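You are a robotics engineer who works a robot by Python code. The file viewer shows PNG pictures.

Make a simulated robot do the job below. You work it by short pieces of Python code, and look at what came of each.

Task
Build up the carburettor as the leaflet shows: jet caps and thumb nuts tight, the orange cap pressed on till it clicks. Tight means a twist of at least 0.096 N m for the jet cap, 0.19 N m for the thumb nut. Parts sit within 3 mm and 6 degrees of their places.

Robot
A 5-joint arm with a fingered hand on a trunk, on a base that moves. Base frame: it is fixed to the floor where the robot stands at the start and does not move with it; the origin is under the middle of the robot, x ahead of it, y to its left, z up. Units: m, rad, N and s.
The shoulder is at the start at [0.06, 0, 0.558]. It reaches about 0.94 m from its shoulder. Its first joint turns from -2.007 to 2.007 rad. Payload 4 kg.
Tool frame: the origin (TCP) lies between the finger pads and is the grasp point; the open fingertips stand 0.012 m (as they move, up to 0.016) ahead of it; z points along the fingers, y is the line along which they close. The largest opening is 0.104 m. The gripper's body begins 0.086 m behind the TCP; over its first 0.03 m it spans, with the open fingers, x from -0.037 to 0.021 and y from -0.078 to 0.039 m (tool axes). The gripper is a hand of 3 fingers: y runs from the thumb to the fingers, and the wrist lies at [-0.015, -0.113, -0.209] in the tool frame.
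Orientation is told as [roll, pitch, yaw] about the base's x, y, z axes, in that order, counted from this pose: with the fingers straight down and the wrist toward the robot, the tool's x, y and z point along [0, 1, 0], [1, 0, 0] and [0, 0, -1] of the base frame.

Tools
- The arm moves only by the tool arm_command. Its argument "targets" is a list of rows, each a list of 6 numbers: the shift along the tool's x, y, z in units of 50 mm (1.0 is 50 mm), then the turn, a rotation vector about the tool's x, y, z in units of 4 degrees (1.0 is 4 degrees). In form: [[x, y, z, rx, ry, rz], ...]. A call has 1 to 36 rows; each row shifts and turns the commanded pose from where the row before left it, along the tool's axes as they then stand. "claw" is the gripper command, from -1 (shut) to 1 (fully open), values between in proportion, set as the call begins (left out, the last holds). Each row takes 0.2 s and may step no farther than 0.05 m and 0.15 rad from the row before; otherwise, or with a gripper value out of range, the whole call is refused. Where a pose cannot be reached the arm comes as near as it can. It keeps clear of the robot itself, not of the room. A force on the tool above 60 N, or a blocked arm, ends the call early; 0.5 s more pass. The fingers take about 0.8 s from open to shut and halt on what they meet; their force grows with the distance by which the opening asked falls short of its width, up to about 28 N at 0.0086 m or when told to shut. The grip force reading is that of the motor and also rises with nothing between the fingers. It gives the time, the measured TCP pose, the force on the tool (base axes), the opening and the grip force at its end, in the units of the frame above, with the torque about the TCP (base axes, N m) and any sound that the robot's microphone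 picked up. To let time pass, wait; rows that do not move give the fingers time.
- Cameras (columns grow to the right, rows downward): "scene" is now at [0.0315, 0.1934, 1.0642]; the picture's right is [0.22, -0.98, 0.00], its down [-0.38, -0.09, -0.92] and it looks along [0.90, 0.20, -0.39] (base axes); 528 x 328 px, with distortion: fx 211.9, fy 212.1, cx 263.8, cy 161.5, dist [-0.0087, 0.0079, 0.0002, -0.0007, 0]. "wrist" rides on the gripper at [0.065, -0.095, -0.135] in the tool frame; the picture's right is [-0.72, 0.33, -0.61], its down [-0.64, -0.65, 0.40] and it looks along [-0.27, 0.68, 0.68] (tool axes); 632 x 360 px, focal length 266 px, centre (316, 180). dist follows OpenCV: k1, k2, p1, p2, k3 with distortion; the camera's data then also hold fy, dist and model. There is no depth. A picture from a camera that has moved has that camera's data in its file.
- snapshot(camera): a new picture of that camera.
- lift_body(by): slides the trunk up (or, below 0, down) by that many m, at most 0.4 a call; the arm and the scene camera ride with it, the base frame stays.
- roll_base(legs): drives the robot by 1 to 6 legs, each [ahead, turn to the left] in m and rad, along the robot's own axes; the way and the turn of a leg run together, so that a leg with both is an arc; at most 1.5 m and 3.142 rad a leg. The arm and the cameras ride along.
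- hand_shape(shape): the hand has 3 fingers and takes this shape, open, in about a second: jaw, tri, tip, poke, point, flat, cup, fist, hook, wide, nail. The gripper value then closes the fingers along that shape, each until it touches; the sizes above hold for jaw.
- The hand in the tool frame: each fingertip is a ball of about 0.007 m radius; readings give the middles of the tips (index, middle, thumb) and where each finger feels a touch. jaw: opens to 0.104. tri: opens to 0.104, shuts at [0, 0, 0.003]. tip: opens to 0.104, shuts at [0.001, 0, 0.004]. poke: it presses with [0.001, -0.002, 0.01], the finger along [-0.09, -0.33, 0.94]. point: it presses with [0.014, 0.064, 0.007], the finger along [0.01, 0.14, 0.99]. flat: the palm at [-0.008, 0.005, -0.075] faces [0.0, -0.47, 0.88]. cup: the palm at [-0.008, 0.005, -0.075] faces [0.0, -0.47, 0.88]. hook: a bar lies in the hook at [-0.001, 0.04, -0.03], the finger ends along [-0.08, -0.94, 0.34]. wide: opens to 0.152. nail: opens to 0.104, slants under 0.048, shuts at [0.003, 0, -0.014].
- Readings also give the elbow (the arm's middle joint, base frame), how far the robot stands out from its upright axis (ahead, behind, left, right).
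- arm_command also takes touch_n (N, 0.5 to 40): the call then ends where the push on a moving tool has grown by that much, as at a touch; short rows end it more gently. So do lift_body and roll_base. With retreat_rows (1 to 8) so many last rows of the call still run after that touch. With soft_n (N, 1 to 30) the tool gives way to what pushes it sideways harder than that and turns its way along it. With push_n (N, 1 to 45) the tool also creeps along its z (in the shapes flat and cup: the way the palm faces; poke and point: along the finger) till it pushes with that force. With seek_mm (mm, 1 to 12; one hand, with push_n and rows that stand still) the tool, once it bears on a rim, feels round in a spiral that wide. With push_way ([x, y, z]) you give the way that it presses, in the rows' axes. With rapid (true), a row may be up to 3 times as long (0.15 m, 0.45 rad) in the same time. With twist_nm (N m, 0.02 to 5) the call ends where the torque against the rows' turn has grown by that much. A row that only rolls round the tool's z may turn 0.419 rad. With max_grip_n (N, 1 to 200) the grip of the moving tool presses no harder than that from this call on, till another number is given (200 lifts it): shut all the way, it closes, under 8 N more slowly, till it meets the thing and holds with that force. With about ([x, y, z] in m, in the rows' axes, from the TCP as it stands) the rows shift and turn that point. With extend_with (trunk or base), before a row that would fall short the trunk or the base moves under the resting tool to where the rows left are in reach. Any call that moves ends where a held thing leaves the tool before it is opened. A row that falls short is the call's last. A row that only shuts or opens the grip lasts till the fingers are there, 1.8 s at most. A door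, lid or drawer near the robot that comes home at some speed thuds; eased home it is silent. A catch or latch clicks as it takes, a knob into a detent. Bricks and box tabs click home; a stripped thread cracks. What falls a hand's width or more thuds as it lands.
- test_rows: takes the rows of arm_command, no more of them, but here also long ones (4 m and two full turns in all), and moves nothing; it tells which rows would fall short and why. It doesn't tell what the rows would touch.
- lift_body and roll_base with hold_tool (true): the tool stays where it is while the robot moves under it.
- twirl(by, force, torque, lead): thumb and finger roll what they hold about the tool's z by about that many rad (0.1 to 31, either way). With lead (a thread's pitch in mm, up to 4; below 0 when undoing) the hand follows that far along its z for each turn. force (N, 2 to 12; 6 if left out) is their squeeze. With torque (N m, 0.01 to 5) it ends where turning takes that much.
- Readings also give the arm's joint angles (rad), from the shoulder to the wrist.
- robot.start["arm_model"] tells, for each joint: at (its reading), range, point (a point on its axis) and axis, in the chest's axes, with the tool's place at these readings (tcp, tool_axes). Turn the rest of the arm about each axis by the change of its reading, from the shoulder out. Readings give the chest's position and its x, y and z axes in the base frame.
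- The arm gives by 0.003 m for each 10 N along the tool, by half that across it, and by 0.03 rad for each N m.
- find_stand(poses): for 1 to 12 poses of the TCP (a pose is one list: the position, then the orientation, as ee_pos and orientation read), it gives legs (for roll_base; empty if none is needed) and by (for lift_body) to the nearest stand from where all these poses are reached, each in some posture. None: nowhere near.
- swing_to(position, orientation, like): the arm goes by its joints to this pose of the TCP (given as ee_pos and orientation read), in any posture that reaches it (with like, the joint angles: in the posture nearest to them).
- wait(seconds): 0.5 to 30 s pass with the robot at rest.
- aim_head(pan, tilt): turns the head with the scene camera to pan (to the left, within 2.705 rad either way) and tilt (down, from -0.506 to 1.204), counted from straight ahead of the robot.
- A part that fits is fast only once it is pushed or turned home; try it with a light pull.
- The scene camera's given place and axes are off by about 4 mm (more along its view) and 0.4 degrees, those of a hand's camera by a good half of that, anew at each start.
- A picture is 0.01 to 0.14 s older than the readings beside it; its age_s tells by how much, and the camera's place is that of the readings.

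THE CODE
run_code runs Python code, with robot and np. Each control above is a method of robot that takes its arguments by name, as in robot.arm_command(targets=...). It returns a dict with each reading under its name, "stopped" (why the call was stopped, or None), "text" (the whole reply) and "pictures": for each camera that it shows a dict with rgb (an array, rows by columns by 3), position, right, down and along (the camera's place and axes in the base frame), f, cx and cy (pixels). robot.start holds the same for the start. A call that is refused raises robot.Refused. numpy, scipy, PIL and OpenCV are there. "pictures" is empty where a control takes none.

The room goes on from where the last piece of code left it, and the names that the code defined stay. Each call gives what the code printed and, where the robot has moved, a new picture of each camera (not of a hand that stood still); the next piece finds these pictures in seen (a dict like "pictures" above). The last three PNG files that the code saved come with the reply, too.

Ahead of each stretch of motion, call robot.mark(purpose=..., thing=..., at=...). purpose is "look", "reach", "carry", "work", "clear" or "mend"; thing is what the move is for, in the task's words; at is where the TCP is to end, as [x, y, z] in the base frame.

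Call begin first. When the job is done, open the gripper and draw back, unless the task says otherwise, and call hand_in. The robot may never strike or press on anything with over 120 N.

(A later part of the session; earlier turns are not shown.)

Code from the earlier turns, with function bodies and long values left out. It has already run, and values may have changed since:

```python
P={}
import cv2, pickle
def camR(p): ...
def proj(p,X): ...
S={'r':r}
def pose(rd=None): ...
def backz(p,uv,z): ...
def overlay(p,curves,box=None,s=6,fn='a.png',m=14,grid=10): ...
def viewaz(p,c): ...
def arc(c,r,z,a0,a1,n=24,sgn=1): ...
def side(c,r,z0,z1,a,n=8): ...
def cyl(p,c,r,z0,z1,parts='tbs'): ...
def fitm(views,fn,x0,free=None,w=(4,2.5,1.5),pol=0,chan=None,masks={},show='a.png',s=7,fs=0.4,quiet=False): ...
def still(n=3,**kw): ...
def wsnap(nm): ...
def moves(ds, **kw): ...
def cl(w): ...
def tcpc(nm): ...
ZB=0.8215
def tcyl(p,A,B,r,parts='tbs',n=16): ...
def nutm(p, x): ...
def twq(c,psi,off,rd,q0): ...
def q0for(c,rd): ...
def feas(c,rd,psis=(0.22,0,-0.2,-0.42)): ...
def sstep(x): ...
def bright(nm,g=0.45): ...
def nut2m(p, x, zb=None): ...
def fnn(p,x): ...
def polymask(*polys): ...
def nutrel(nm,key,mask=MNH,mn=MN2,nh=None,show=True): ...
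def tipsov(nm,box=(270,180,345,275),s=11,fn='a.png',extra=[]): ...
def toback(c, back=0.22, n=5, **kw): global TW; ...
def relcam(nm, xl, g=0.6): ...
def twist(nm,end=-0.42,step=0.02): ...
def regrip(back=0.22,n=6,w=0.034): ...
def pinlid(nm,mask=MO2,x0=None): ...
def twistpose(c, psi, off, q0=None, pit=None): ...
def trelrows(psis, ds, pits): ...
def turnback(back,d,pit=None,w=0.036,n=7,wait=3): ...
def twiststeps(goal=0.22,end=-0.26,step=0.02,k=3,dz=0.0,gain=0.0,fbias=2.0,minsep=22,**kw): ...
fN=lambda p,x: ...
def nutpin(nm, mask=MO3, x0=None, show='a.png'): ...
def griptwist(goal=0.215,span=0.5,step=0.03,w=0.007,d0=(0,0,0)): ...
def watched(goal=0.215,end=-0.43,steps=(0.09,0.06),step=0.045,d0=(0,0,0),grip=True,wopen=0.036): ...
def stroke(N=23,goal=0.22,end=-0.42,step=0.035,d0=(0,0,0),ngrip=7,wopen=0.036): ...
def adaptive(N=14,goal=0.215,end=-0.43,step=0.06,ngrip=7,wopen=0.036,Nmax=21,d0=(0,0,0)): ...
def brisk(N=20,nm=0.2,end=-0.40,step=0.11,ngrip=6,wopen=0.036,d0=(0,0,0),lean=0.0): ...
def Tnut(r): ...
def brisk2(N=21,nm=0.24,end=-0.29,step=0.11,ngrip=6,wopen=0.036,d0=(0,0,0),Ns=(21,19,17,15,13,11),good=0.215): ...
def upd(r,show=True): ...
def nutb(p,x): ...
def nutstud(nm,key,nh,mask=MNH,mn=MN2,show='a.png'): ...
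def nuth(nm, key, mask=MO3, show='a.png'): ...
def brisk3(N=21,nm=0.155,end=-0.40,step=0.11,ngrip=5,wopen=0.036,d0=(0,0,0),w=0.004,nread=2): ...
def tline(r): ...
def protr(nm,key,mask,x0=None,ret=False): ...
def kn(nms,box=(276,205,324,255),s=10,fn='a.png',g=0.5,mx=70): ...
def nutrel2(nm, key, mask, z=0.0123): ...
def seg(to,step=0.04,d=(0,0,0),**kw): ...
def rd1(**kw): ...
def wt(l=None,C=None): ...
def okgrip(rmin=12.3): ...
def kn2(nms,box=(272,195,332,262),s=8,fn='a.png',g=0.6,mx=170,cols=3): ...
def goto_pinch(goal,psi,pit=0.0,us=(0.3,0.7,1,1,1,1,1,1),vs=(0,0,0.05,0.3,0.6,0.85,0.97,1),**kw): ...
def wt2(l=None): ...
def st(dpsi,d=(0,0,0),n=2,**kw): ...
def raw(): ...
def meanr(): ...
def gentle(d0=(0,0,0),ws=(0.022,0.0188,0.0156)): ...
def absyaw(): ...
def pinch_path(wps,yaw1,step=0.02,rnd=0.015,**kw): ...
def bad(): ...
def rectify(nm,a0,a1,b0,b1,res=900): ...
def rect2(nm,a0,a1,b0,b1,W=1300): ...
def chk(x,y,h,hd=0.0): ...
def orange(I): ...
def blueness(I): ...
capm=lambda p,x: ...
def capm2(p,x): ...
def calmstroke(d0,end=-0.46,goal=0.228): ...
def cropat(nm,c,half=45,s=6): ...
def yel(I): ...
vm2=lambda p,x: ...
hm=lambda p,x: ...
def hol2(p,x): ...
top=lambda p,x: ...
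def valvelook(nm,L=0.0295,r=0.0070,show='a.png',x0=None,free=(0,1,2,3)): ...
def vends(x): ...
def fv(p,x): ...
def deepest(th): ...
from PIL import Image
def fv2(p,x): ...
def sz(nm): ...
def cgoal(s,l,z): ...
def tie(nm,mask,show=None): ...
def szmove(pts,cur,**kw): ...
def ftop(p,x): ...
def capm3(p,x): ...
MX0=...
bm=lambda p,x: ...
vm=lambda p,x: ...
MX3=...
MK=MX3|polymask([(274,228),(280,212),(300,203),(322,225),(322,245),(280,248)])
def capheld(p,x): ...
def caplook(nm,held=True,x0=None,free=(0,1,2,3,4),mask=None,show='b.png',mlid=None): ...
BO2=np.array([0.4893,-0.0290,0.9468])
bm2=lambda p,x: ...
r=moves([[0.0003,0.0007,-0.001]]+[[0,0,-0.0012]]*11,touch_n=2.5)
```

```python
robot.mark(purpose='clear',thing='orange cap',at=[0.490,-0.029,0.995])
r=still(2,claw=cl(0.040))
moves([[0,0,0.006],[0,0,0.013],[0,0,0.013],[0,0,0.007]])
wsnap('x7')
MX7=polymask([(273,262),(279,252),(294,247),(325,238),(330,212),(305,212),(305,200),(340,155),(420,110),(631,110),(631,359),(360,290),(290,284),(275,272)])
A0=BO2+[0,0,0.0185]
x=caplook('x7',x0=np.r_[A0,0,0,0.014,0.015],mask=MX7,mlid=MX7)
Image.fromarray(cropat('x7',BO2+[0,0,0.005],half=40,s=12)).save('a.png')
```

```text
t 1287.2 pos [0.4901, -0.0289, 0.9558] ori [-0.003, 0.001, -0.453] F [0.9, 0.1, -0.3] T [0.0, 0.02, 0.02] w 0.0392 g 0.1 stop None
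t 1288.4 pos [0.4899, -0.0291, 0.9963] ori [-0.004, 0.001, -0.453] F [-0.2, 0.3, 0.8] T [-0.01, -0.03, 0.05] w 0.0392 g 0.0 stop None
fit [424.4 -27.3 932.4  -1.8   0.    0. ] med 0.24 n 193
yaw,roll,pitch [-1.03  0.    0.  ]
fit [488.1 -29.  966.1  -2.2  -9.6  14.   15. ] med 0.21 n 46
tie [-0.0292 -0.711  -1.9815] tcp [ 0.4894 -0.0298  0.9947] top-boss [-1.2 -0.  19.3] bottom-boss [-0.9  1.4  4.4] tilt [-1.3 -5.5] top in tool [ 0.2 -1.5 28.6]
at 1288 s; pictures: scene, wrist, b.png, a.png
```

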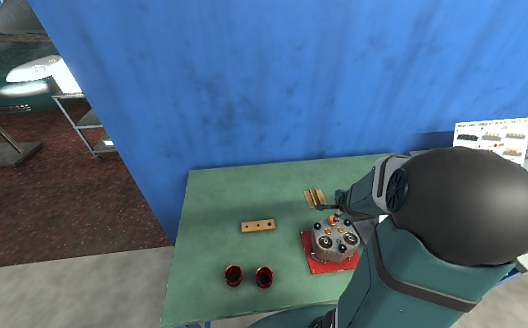

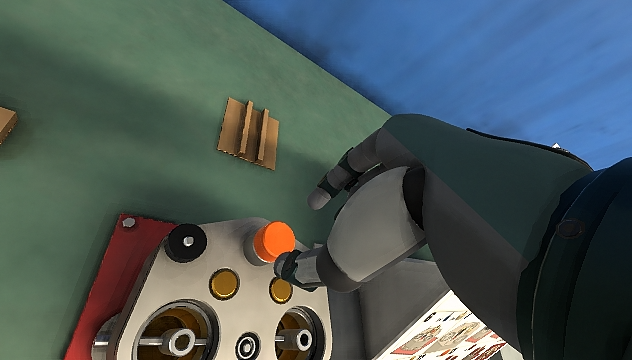

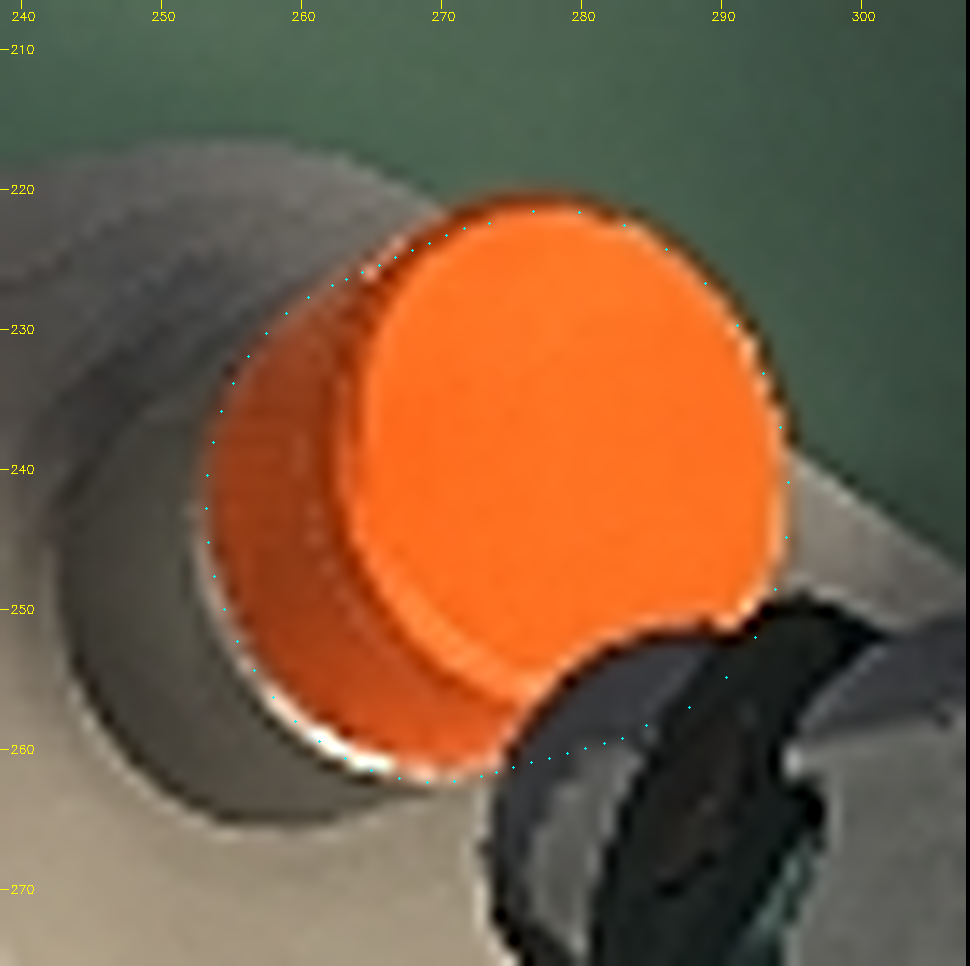

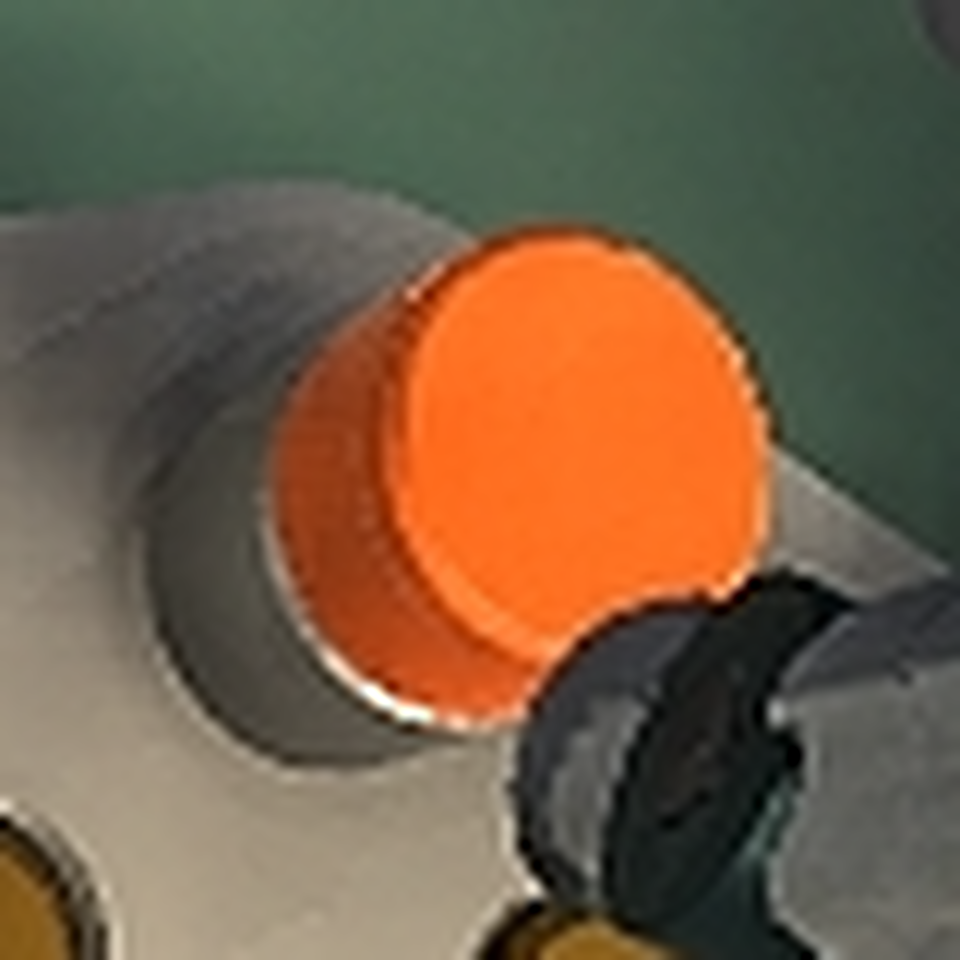

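```python
robot.mark(purpose='reach',thing='orange cap',at=[0.4895,-0.0295,0.975])
r=upd(robot.hand_shape(shape='poke')); print(r['fingertips'])
r=moves([[0.0002,-0.0004,-0.005],[0,0,-0.006],[0,0,-0.004]],touch_n=3); print(r['fingertips'],r.get('touch'))
wsnap('x8')
kn2(['x7','x8'],box=(235,170,345,290),s=6,cols=2,mx=240,g=0.8)
```

```text
t 1290.0 pos [0.49, -0.0291, 0.996] ori [-0.004, 0.001, -0.453] F [0.1, -0.4, -0.1] T [0.0, 0.0, -0.01] w 0.0003 g 0.1 stop None
[[0.0014, 0.0045, 0.0037], [-0.0089, -0.0043, -0.0449], [0.0115, 0.0011, -0.038]]
t 1291.0 pos [0.4914, -0.029, 0.9805] ori [-0.003, 0.001, -0.453] F [-0.7, 0.5, -0.7] T [-0.02, 0.02, -0.02] w 0.0003 g 0.1 stop None
[[0.0018, -0.0003, 0.0033], [-0.0099, -0.0043, -0.0475], [0.006, -0.0036, -0.041]] None
at 1291 s; pictures: scene, wrist, a.png
```

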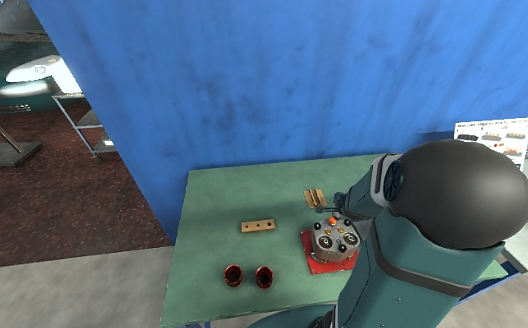

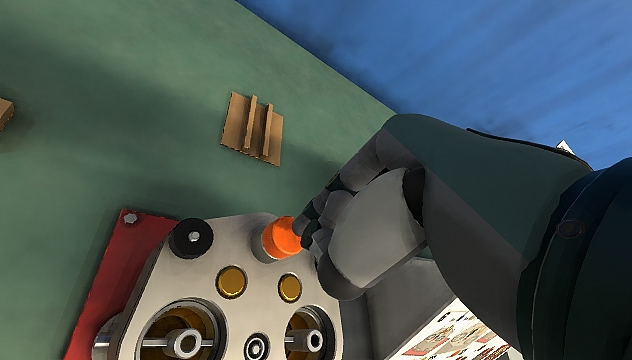

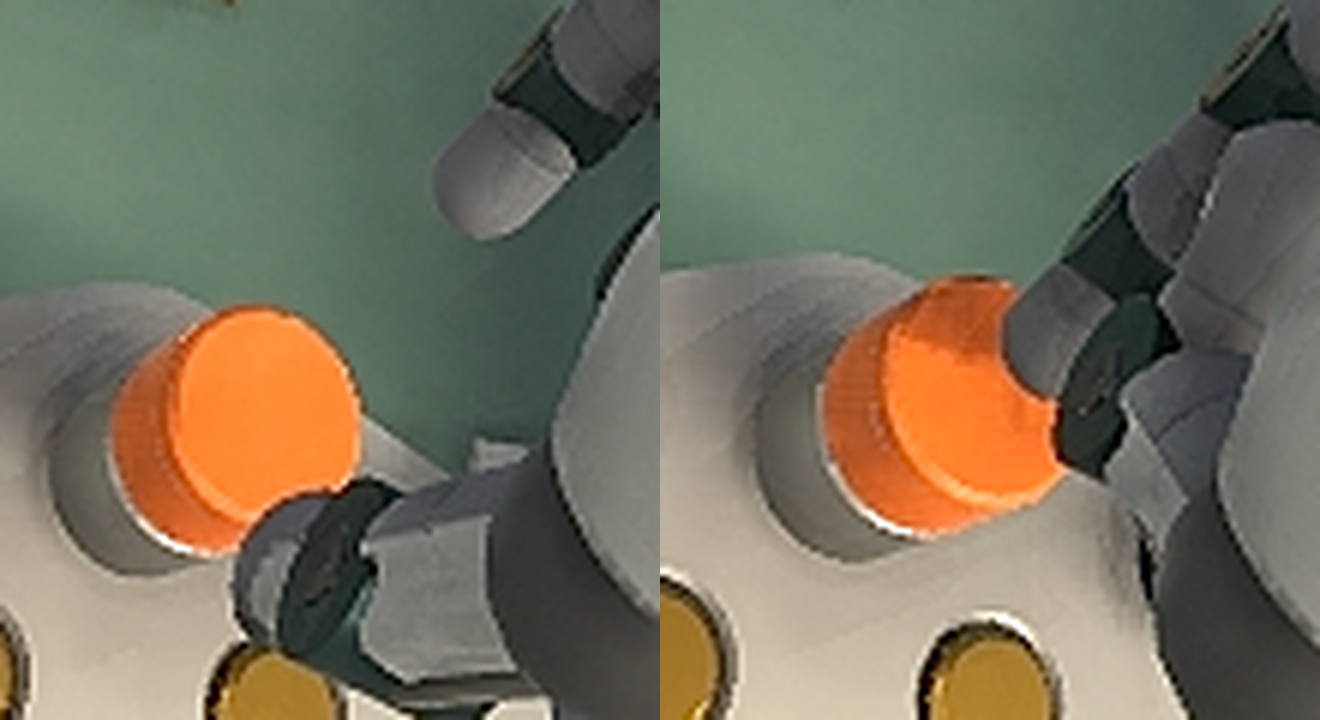

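```python
MX8=polymask([(291,222),(305,205),(340,155),(420,110),(631,110),(631,359),(360,300),(318,290),(312,252),(300,246),(292,234)])
x=caplook('x8',x0=np.r_[BO2+[-0.0005,0,0.0185],0,0,0.014,0.015],mask=MX8,mlid=MX8)
tp,tR=pose(P['x8']['rd']); t0=tcpc('x8'); p=P['x8']
def ballm(p,x):
    c=t0+tR@np.array(x[:3]); v=c-p['position']; v/=np.linalg.norm(v); e1=np.cross(v,[0,0,1.]); e1/=np.linalg.norm(e1); e2=np.cross(v,e1); t=np.linspace(0,2*np.pi,40)
    n=np.cos(t)[:,None]*e1+np.sin(t)[:,None]*e2; return [(c+x[3]*n,c+(x[3]+0.001)*n)]
overlay('x8',[ballm(p,[0.0015,-0.001,0.0033,0.0068])[0][0]],s=16,fn='a.png')
```

```text
fit [425.1 -26.9 930.8  -1.8   0.    0. ] med 0.21 n 192
yaw,roll,pitch [-1.03  0.    0.  ]
fit [489.6 -29.5 964.1   0.5  -1.   14.   15. ] med 0.11 n 46
tie [-0.7415 -1.0956 -0.3521] tcp [ 0.4898 -0.0301  0.9806] top-boss [ 0.3 -0.5 17.3] bottom-boss [ 0.3 -0.3  2.3] tilt [ 0.3 -0.6] top in tool [ 0.6 -0.5 16.5]
at 1291 s; pictures: b.png, a.png
```

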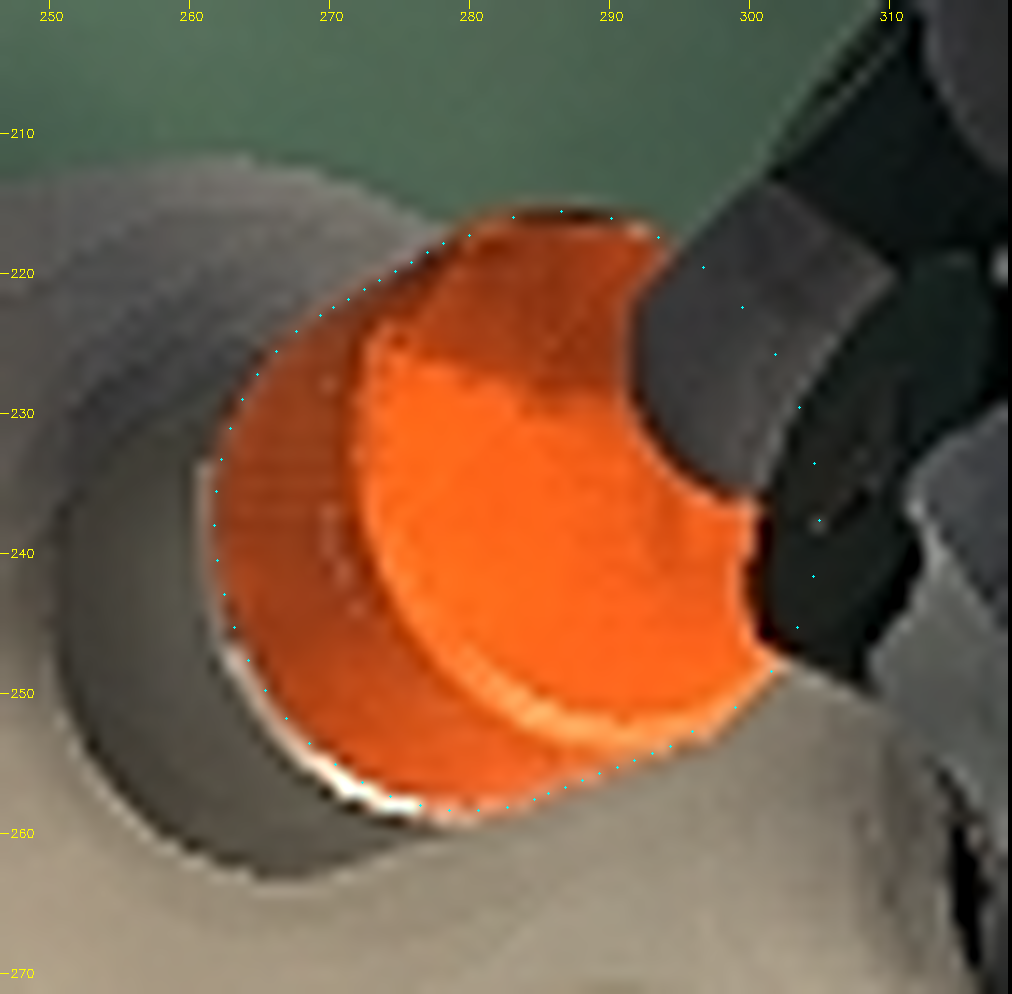

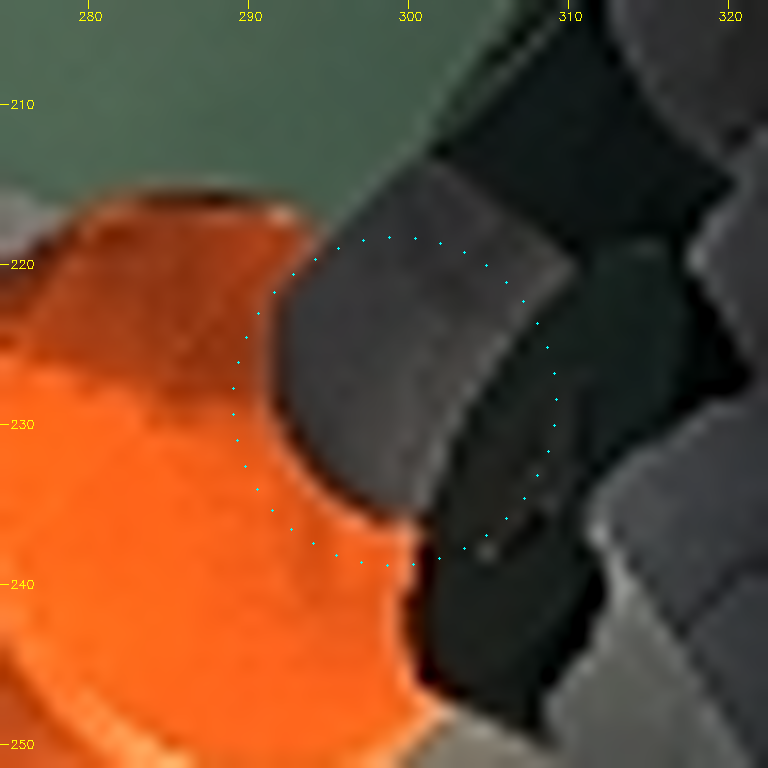

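```python
robot.mark(purpose='work',thing='orange cap',at=[0.4905,-0.029,0.971])
r=moves([[-0.0005,0.0002,-0.003],[0,0,-0.002]]+[[0,0,-0.0015]]*8,touch_n=12); print(r['fingertips'],r.get('touch')); print(r['text'])
```

```text
EXTRA {'heard': 'snap', 'stopped in row 8': "the force on the tool changed by as much as was asked; the commanded pose now lies on the row's line, as far along as the tool got"}
t 1293.1 pos [0.4913, -0.0296, 0.9737] ori [-0.002, -0.002, -0.455] F [-0.5, -0.5, 4.0] T [-0.01, -0.02, 0.0] w 0.0003 g 0.1 stop stopped in row 8: the force on the tool changed by as much as was asked; the commanded pose now lies on the row's line, as far along as the tool got
[[0.0015, 0.0007, 0.0024], [-0.0099, -0.0043, -0.0475], [0.006, -0.0036, -0.041]] [[0.0049, 0.0037, 0.0112], None, None]
time: 1293.1
ee_pos: [0.4913, -0.0296, 0.9737]
orientation: [-0.002, -0.002, -0.455]
force: [-0.5, -0.5, 4.0]
wrist_torque: [-0.01, -0.02, 0.0]
gripper_width: 0.0003
grip_force: 0.1
shape: poke
fingertips: [[0.0015, 0.0007, 0.0024], [-0.0099, -0.0043, -0.0475], [0.006, -0.0036, -0.041]]
touch: [[0.0049, 0.0037, 0.0112], -, -]
joint angles: [0.459, 0.126, 0.0, 2.522, 0.0, -0.155, -0.002]
elbow: [0.2026, 0.0966, 1.48]
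joints allow a turn about the tool's z of: [0.0, 0.0]
trunk travel left (down, up): [-0.659, 0.331]
robot x, y, heading: [0.0681, 0.1329, -0.004]
stands out: [0.465, 0.286, 0.326, 0.326]
chest position: [0.071, 0.1307, 1.1446]
chest axes: [[1.0, 0.0017, 0.0003], [-0.0017, 1.0, -0.0001], [-0.0003, 0.0001, 1.0]]
head pan, tilt: [-0.148, 0.721]
heard: snap
stops so far: 3, the hardest at 85 N
stopped in row 8: the force on the tool changed by as much as was asked; the commanded pose now lies on the row's line, as far along as the tool got
at 1293 s; pictures: scene, wrist
```

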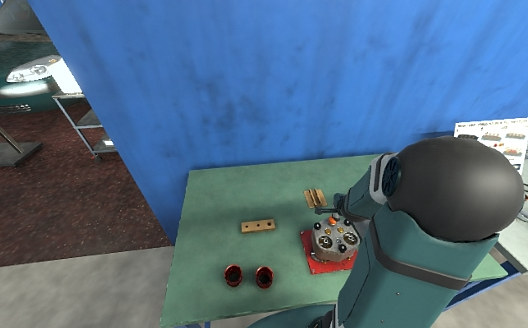

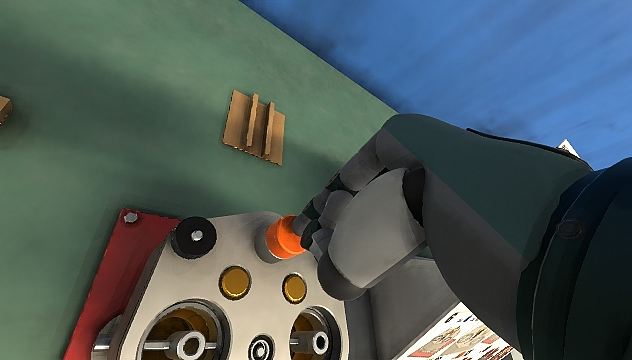

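```python
wsnap('x9')
x=caplook('x9',x0=np.r_[BO2+[0,0,0.016],0,0,0.014,0.015],mask=MX8,mlid=MX8)
x=caplook('x9',x0=np.r_[BO2+[0,0,0.016],0,0,0.014,0.015],mask=MX8,mlid=MX8,free=(0,1,2))
kn2(['x8','x9'],box=(240,200,320,275),s=9,cols=2,mx=240,g=0.8)
```

```text
fit [424.2 -26.8 930.6  -1.8   0.    0. ] med 0.21 n 196
yaw,roll,pitch [-1.03  0.    0.  ]
fit [490.5 -31.7 960.2   2.4  -8.5  14.   15. ] med 0.11 n 48
tie [ 0.2199 -1.2256 -0.2067] tcp [ 0.4908 -0.0304  0.9743] top-boss [ 1.2 -2.7 13.4] bottom-boss [ 0.8 -1.5 -1.5] tilt [ 1.4 -4.9] top in tool [-1.4  0.2 14.1]
fit [424.4 -28.  930.4  -1.8   0.    0. ] med 0.22 n 196
yaw,roll,pitch [-1.03  0.    0.  ]
fit [490.3 -31.  960.6   0.    0.   14.   15. ] med 0.15 n 46
tie [ 0.0041 -0.0238 -0.0354] tcp [ 0.4909 -0.0304  0.9742] top-boss [ 1.  -2.  13.8] bottom-boss [ 1.  -2.  -1.2] tilt [0. 0.] top in tool [-0.7 -0.2 13.6]
at 1293 s; pictures: b.png, a.png
```

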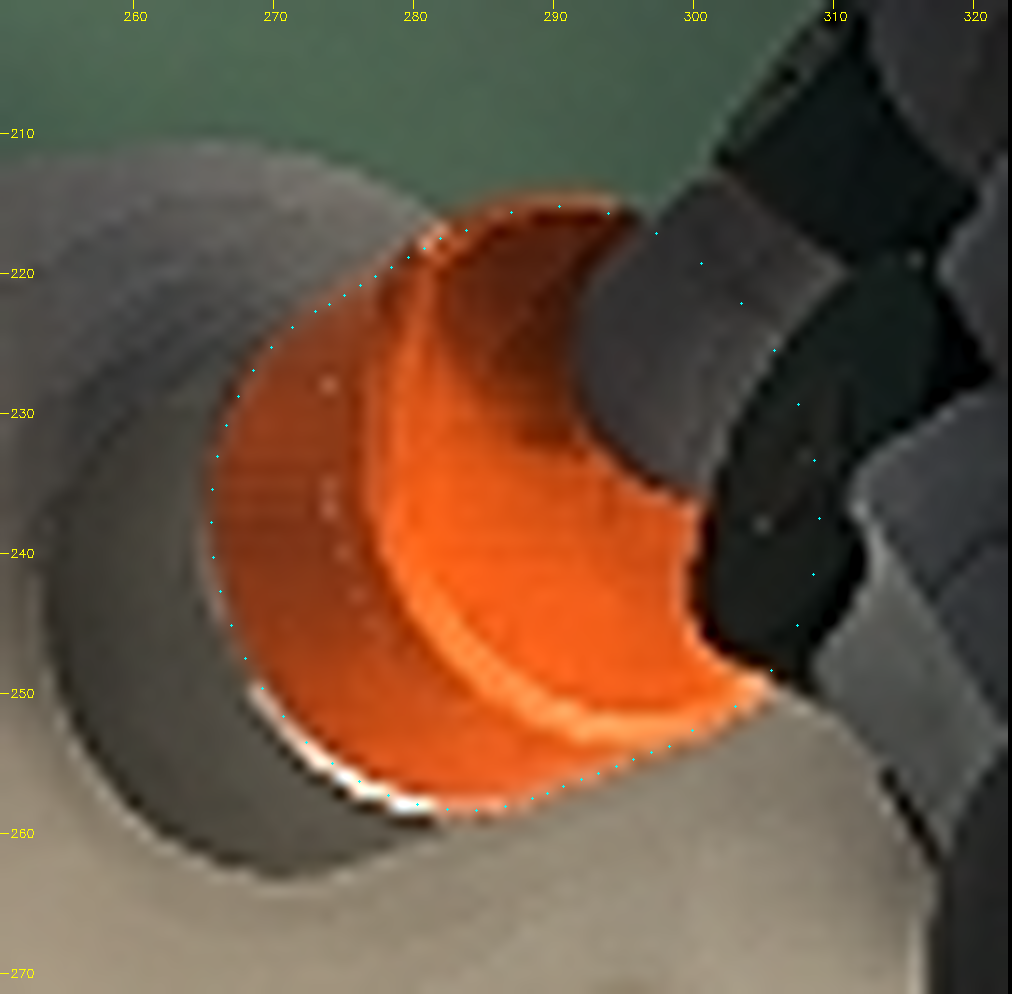

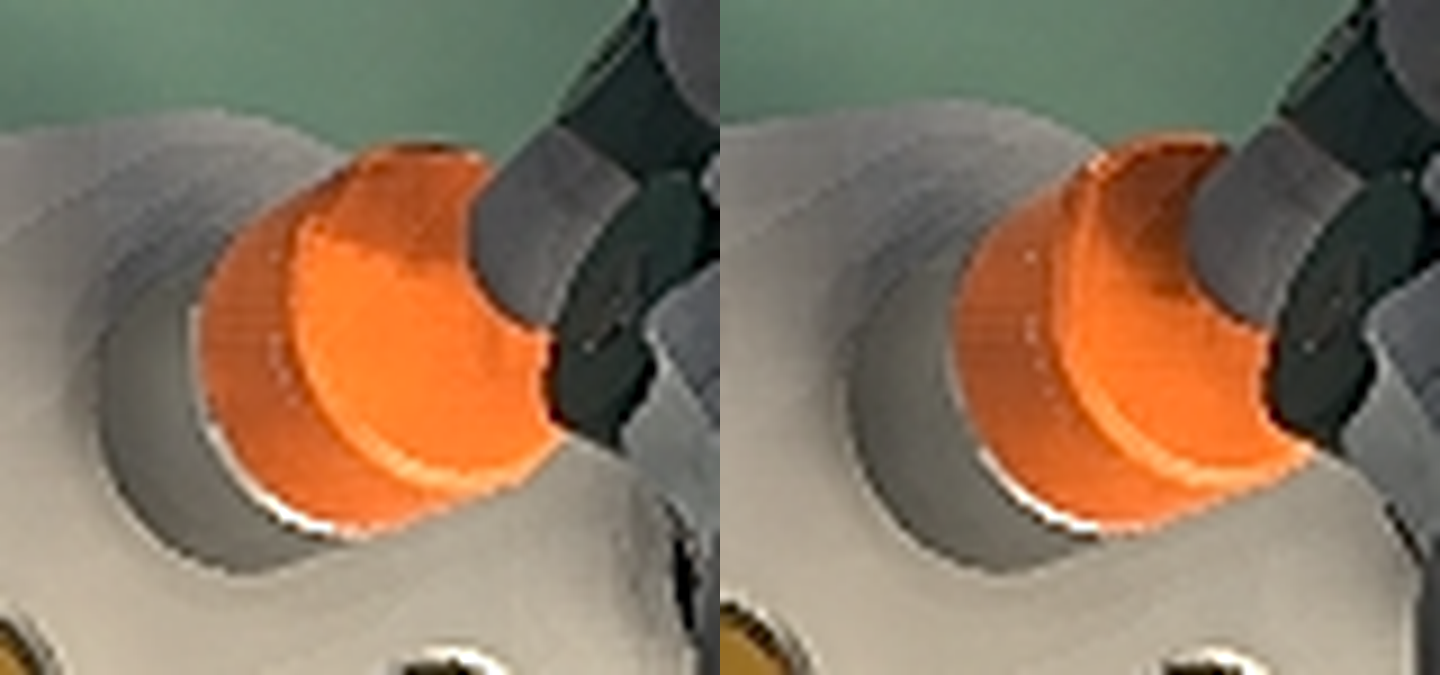

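```python
T1=np.array([0.385,0.350]); T2=np.array([0.373,0.248])
cand=[]
for n,p in P.items():
    if p['rgb'].shape[0]!=360 or n.endswith(('H','b','L')): continue
    for T in (T1,T2):
        c=np.r_[T,0.85]; cc=(c-p['position'])@camR(p)
        if cc[2]<=0.05: continue
        uv=proj(p,[c])[0]
        if 25<uv[0]<600 and 25<uv[1]<335 and not MX0[int(uv[1]),int(uv[0])]: cand.append((round(np.linalg.norm(cc),3),n,T.tolist(),uv.round().tolist()))
cand.sort(); 
for c in cand[:20]: print(c)
ims=[cropat(n,np.r_[T,0.85],half=60,s=4) for d,n,T,uv in cand[:6]]
Image.fromarray(np.vstack([np.hstack(ims[:3]),np.hstack(ims[3:6])])).save('a.png')
```

```text
(np.float64(0.162), 'fA1', [0.373, 0.248], [84.0, 282.0])
(np.float64(0.162), 'fA2', [0.373, 0.248], [85.0, 281.0])
(np.float64(0.193), 'fA0', [0.373, 0.248], [80.0, 295.0])
(np.float64(0.202), 'fA3', [0.373, 0.248], [86.0, 292.0])
(np.float64(0.455), 'lC0', [0.385, 0.35], [365.0, 301.0])
(np.float64(0.458), 'now_w', [0.373, 0.248], [408.0, 306.0])
(np.float64(0.461), 'lC3', [0.373, 0.248], [406.0, 302.0])
(np.float64(0.461), 'lC4', [0.373, 0.248], [405.0, 303.0])
(np.float64(0.473), 'lC2', [0.373, 0.248], [392.0, 303.0])
(np.float64(0.496), 'lC1', [0.373, 0.248], [383.0, 304.0])
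at 1293 s; pictures: a.png
```

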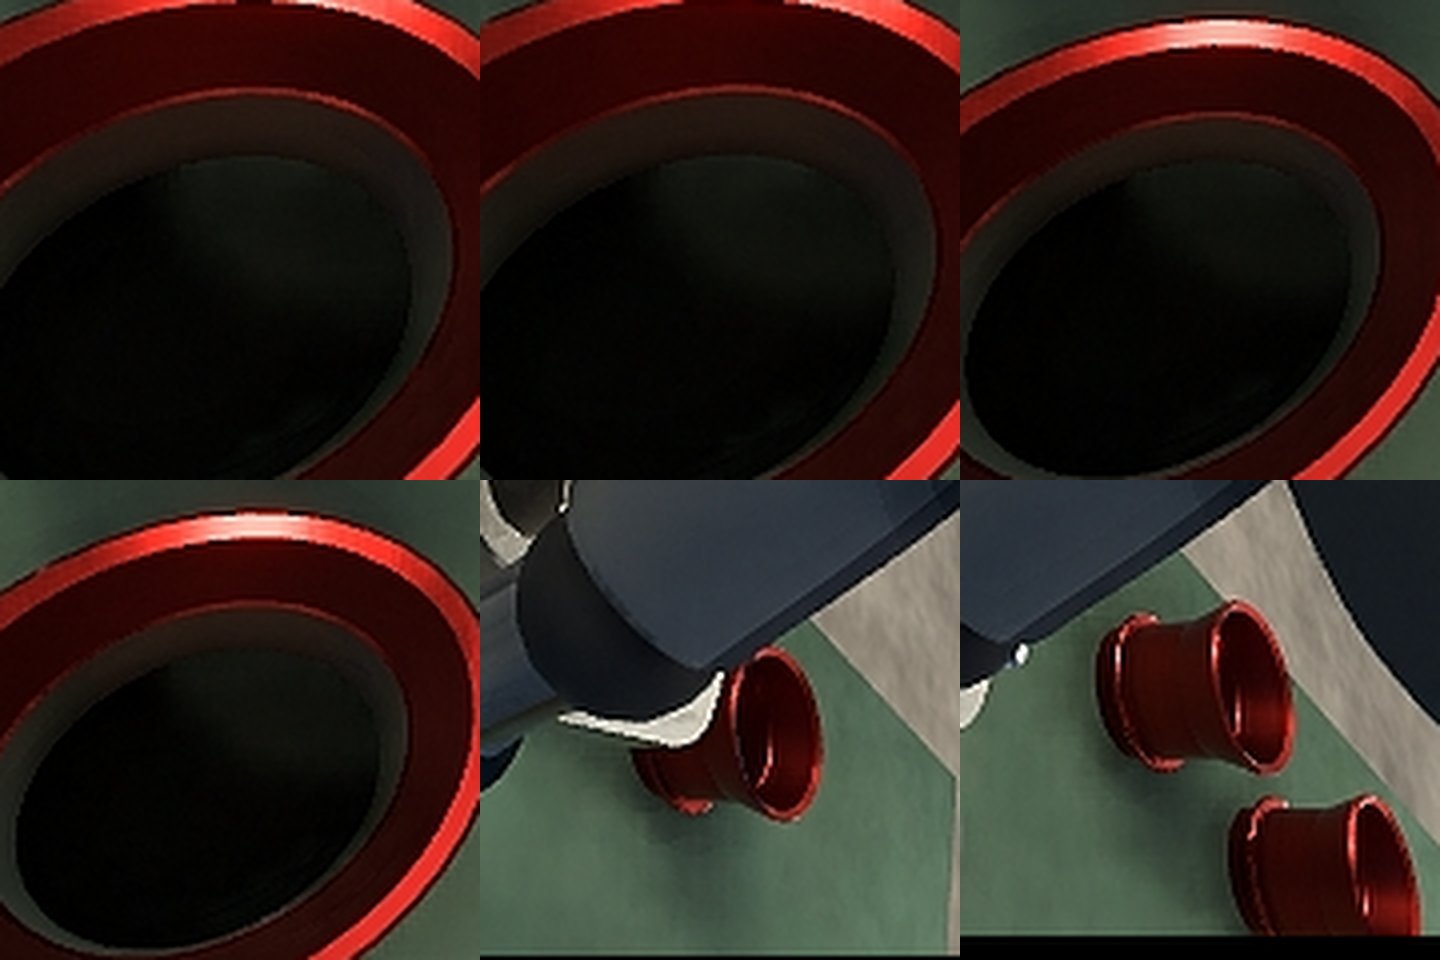

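```python
kn2(['now_w','lC2'],box=(372,265,462,355),s=8,cols=2,mx=160,g=0.6)
Image.fromarray(cv2.resize(P['fA0']['rgb'],None,fx=2,fy=2,interpolation=cv2.INTER_LANCZOS4)).save('b.png')
for n in ['now_w','lC2','lC1','fA0','fA1','fA3']: print(n,P[n]['position'])
```

```text
now_w [ 0.5686 -0.1076  1.0625]
lC2 [ 0.5741 -0.107   1.0901]
lC1 [ 0.5714 -0.1235  1.1127]
fA0 [0.3626 0.2303 1.0421]
fA1 [0.3606 0.2286 1.01  ]
fA3 [0.3606 0.229  1.0504]
at 1293 s; pictures: a.png, b.png
```

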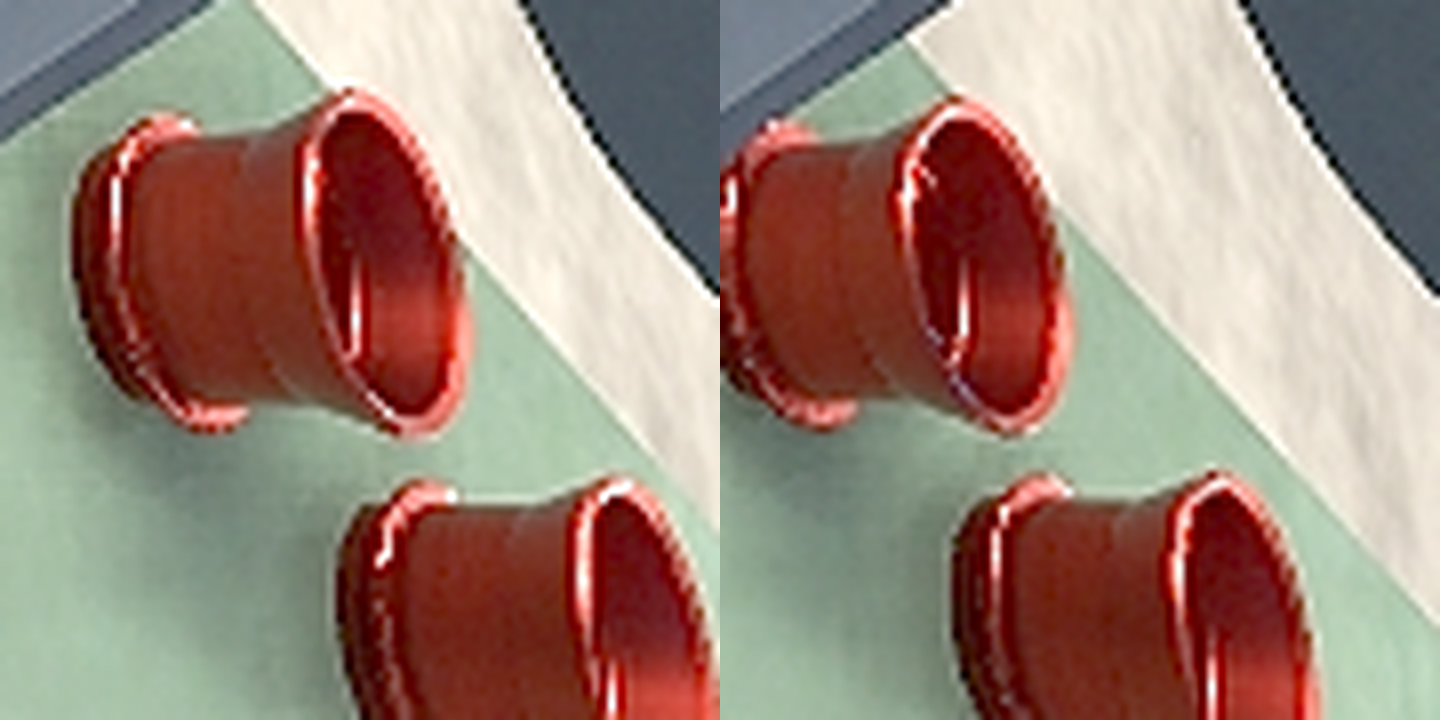

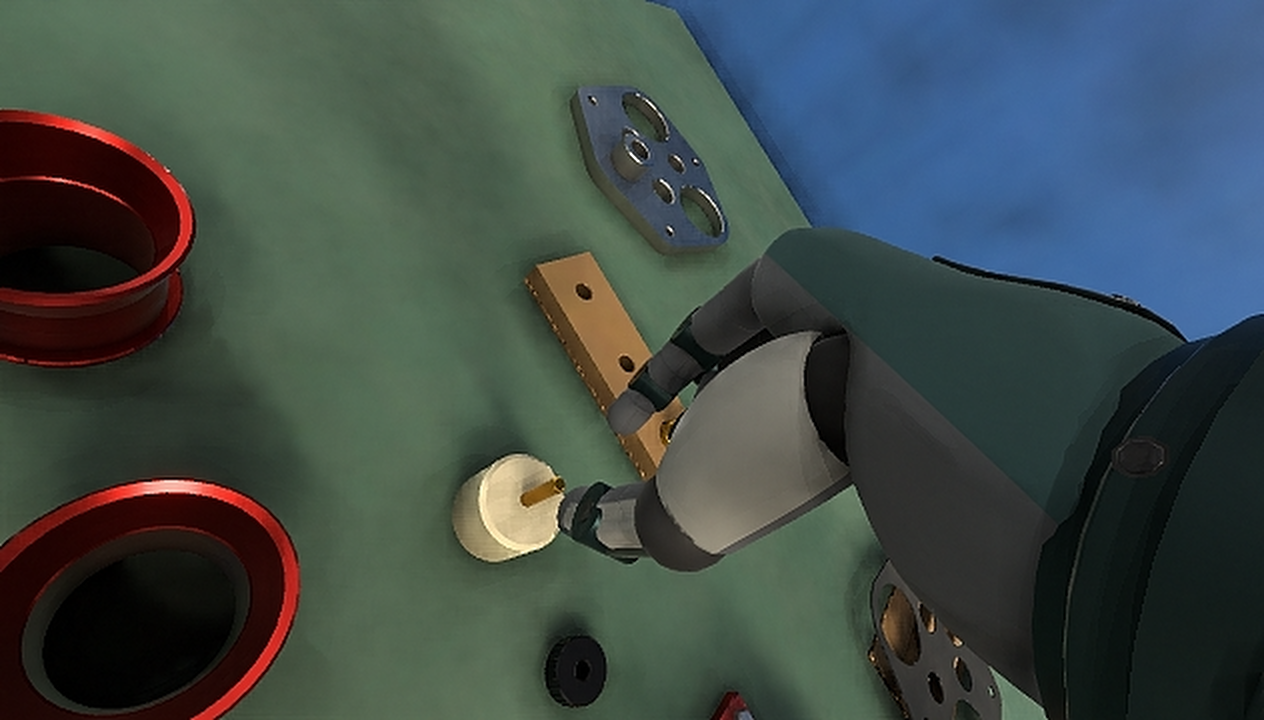

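```python
def rim(p,x): return [arc(x[:2],x[2],x[3],0,360,60)]
# mouth rim of the near trumpet from top and side views
def rimfar(p,x):
    az,d=viewaz(p,x[:2]); 
    if d<0.05: return [arc(x[:2],x[2],x[3],0,360,60)]
    return [arc(x[:2],x[2],x[3],az+80,az+280,40)]
xr=fitm(['fA0','fA1','fA3','now_w','lC2'],rimfar,[0.373,0.248,0.0325,0.877],w=(8,4,2),show='a.png',s=3)
```

```text
fit [367.9 246.6  31.4 870.8] med 0.49 n 104
at 1293 s; pictures: a.png
```

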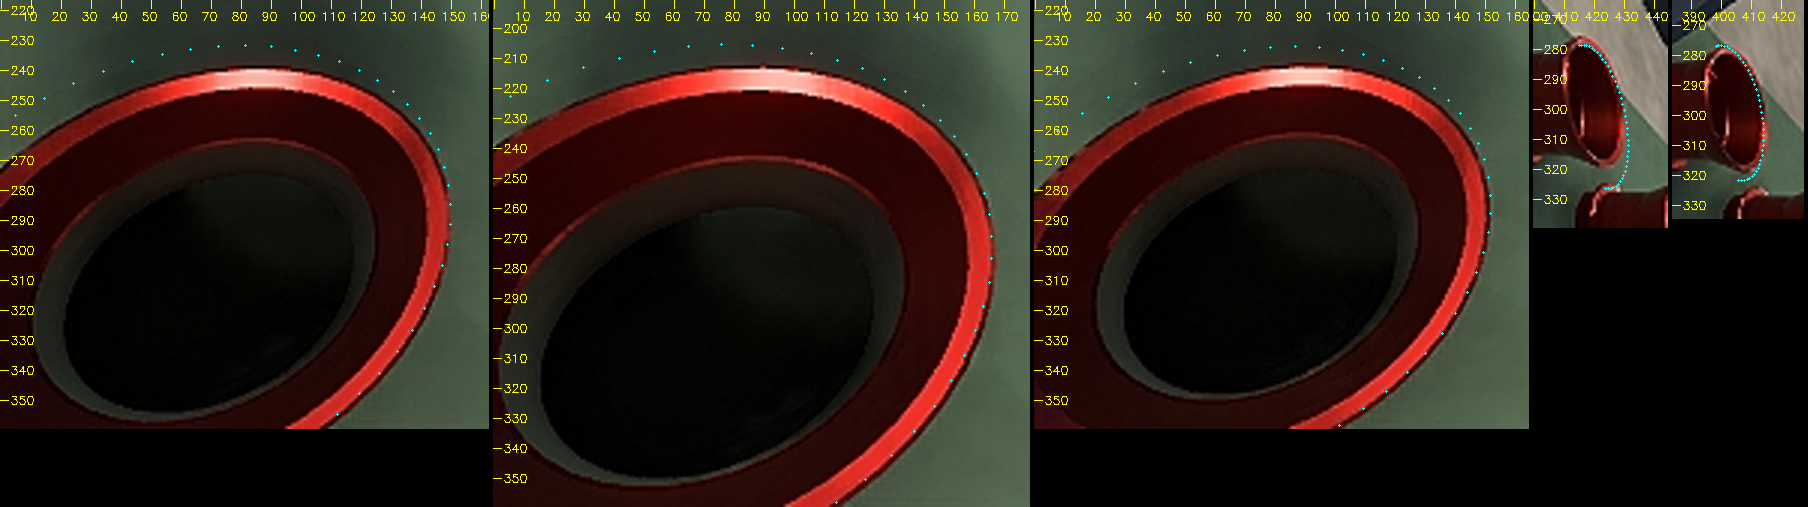

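```python
from scipy.optimize import least_squares
def redmask(nm):
    I=P[nm]['rgb'].astype(float); return (I[...,0]>I[...,1]*1.25+4)
def contour(nm,seed):
    m=redmask(nm).astype(np.uint8); m=cv2.morphologyEx(m,cv2.MORPH_CLOSE,np.ones((3,3),np.uint8))
    n,lab=cv2.connectedComponents(m); l=lab[seed[1],seed[0]]; cs,_=cv2.findContours((lab==l).astype(np.uint8),cv2.RETR_EXTERNAL,cv2.CHAIN_APPROX_NONE)
    c=max(cs,key=len)[:,0].astype(float); return c
C={}
for n,seed in (('fA0',(85,243)),('fA1',(90,217)),('fA3',(90,242))):
    c=contour(n,seed); c=c[(c[:,0]>2)&(c[:,1]<357)]; C[n]=c
    for z in (0.865,0.87,0.875):
        X=backz(P[n],c,z); o=least_squares(lambda x:np.linalg.norm(X[:,:2]-x[:2],axis=1)-x[2],[0.368,0.247,0.03],loss='soft_l1',f_scale=0.0003); print(n,z,o.x,np.median(np.abs(o.fun))*1000)
def trump(p,x):
    # x,y, foot r, flange r, flange z, neck r, neck top z, mouth r, top z, bottom z
    c=x[:2]; az,d=viewaz(p,c); h=np.degrees(np.arccos(min(x[5]/d,1)))
    return [arc(c,x[2],x[9],az-55,az+55,12),arc(c,x[3],x[4],az-110,az-60,8),arc(c,x[3],x[4],az+60,az+110,8),side(c,x[5],x[4]+0.007,x[6],az-h),side(c,x[5],x[4]+0.007,x[6],az+h),arc(c,x[7],x[8],az+70,az+290,36)]
xt0=np.array([0.367,0.2455,0.0235,0.0275,ZB+0.009,0.0235,ZB+0.033,0.0295,ZB+0.049,ZB])
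overlay('now_w',[a for a,b in trump(P['now_w'],xt0)],s=16,fn='a.png',m=8)
```

```text
fA0 0.865 [0.3691 0.2447 0.0305] 0.15872272770847512
fA0 0.87 [0.3689 0.2443 0.0296] 0.1547226057164574
fA0 0.875 [0.3687 0.2439 0.0288] 0.15070166702724036
fA1 0.865 [0.3695 0.2451 0.0309] 0.12468341090624349
fA1 0.87 [0.3692 0.2445 0.0299] 0.1202487623298519
fA1 0.875 [0.3689 0.244  0.0288] 0.11612778673403615
fA3 0.865 [0.3688 0.245  0.0306] 0.13649213671976246
fA3 0.87 [0.3685 0.2445 0.0298] 0.13207389951291545
fA3 0.875 [0.3683 0.2441 0.029 ] 0.12767729408756298
at 1293 s; pictures: a.png
```

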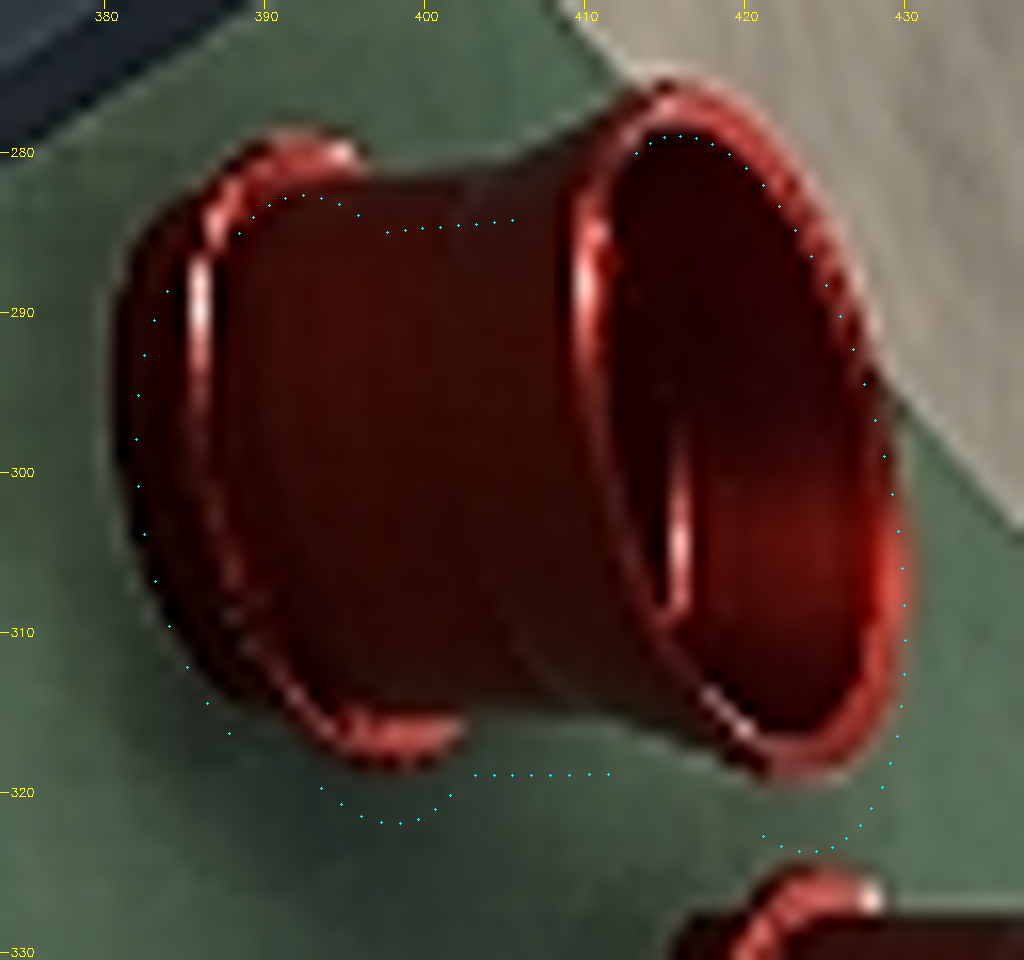

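```python
for n in ['now_w','lC2','lC3']:
    x0=xt0.copy(); x0[0]+=0.0055; x0[1]+=0.001
    x=fitm([n],trump,x0,free=[0,1],w=(4,3,2),show=None,quiet=True)
    x=fitm([n],trump,x,free=[0,1,2,3,4,5,7,8],w=(2.5,1.5,1.2),show='a.png' if n=='now_w' else None,s=14)
    print(n,(x[[4,6,8]]-ZB)*1000)
```

```text
fit [369.  236.2  17.8  25.9 838.4  24.9 854.5  26.8 876.2 821.5] med 0.11 n 63
now_w [16.9115 33.     54.6753]
fit [367.3 244.2  22.4  25.9 829.7  23.3 854.5  25.6 874.1 821.5] med 0.09 n 75
lC2 [ 8.1533 33.     52.5548]
fit [366.3 245.7  23.3  23.8 832.5  23.6 854.5  28.7 871.2 821.5] med 0.1 n 77
lC3 [11.0035 33.     49.7084]
at 1293 s; pictures: a.png
```

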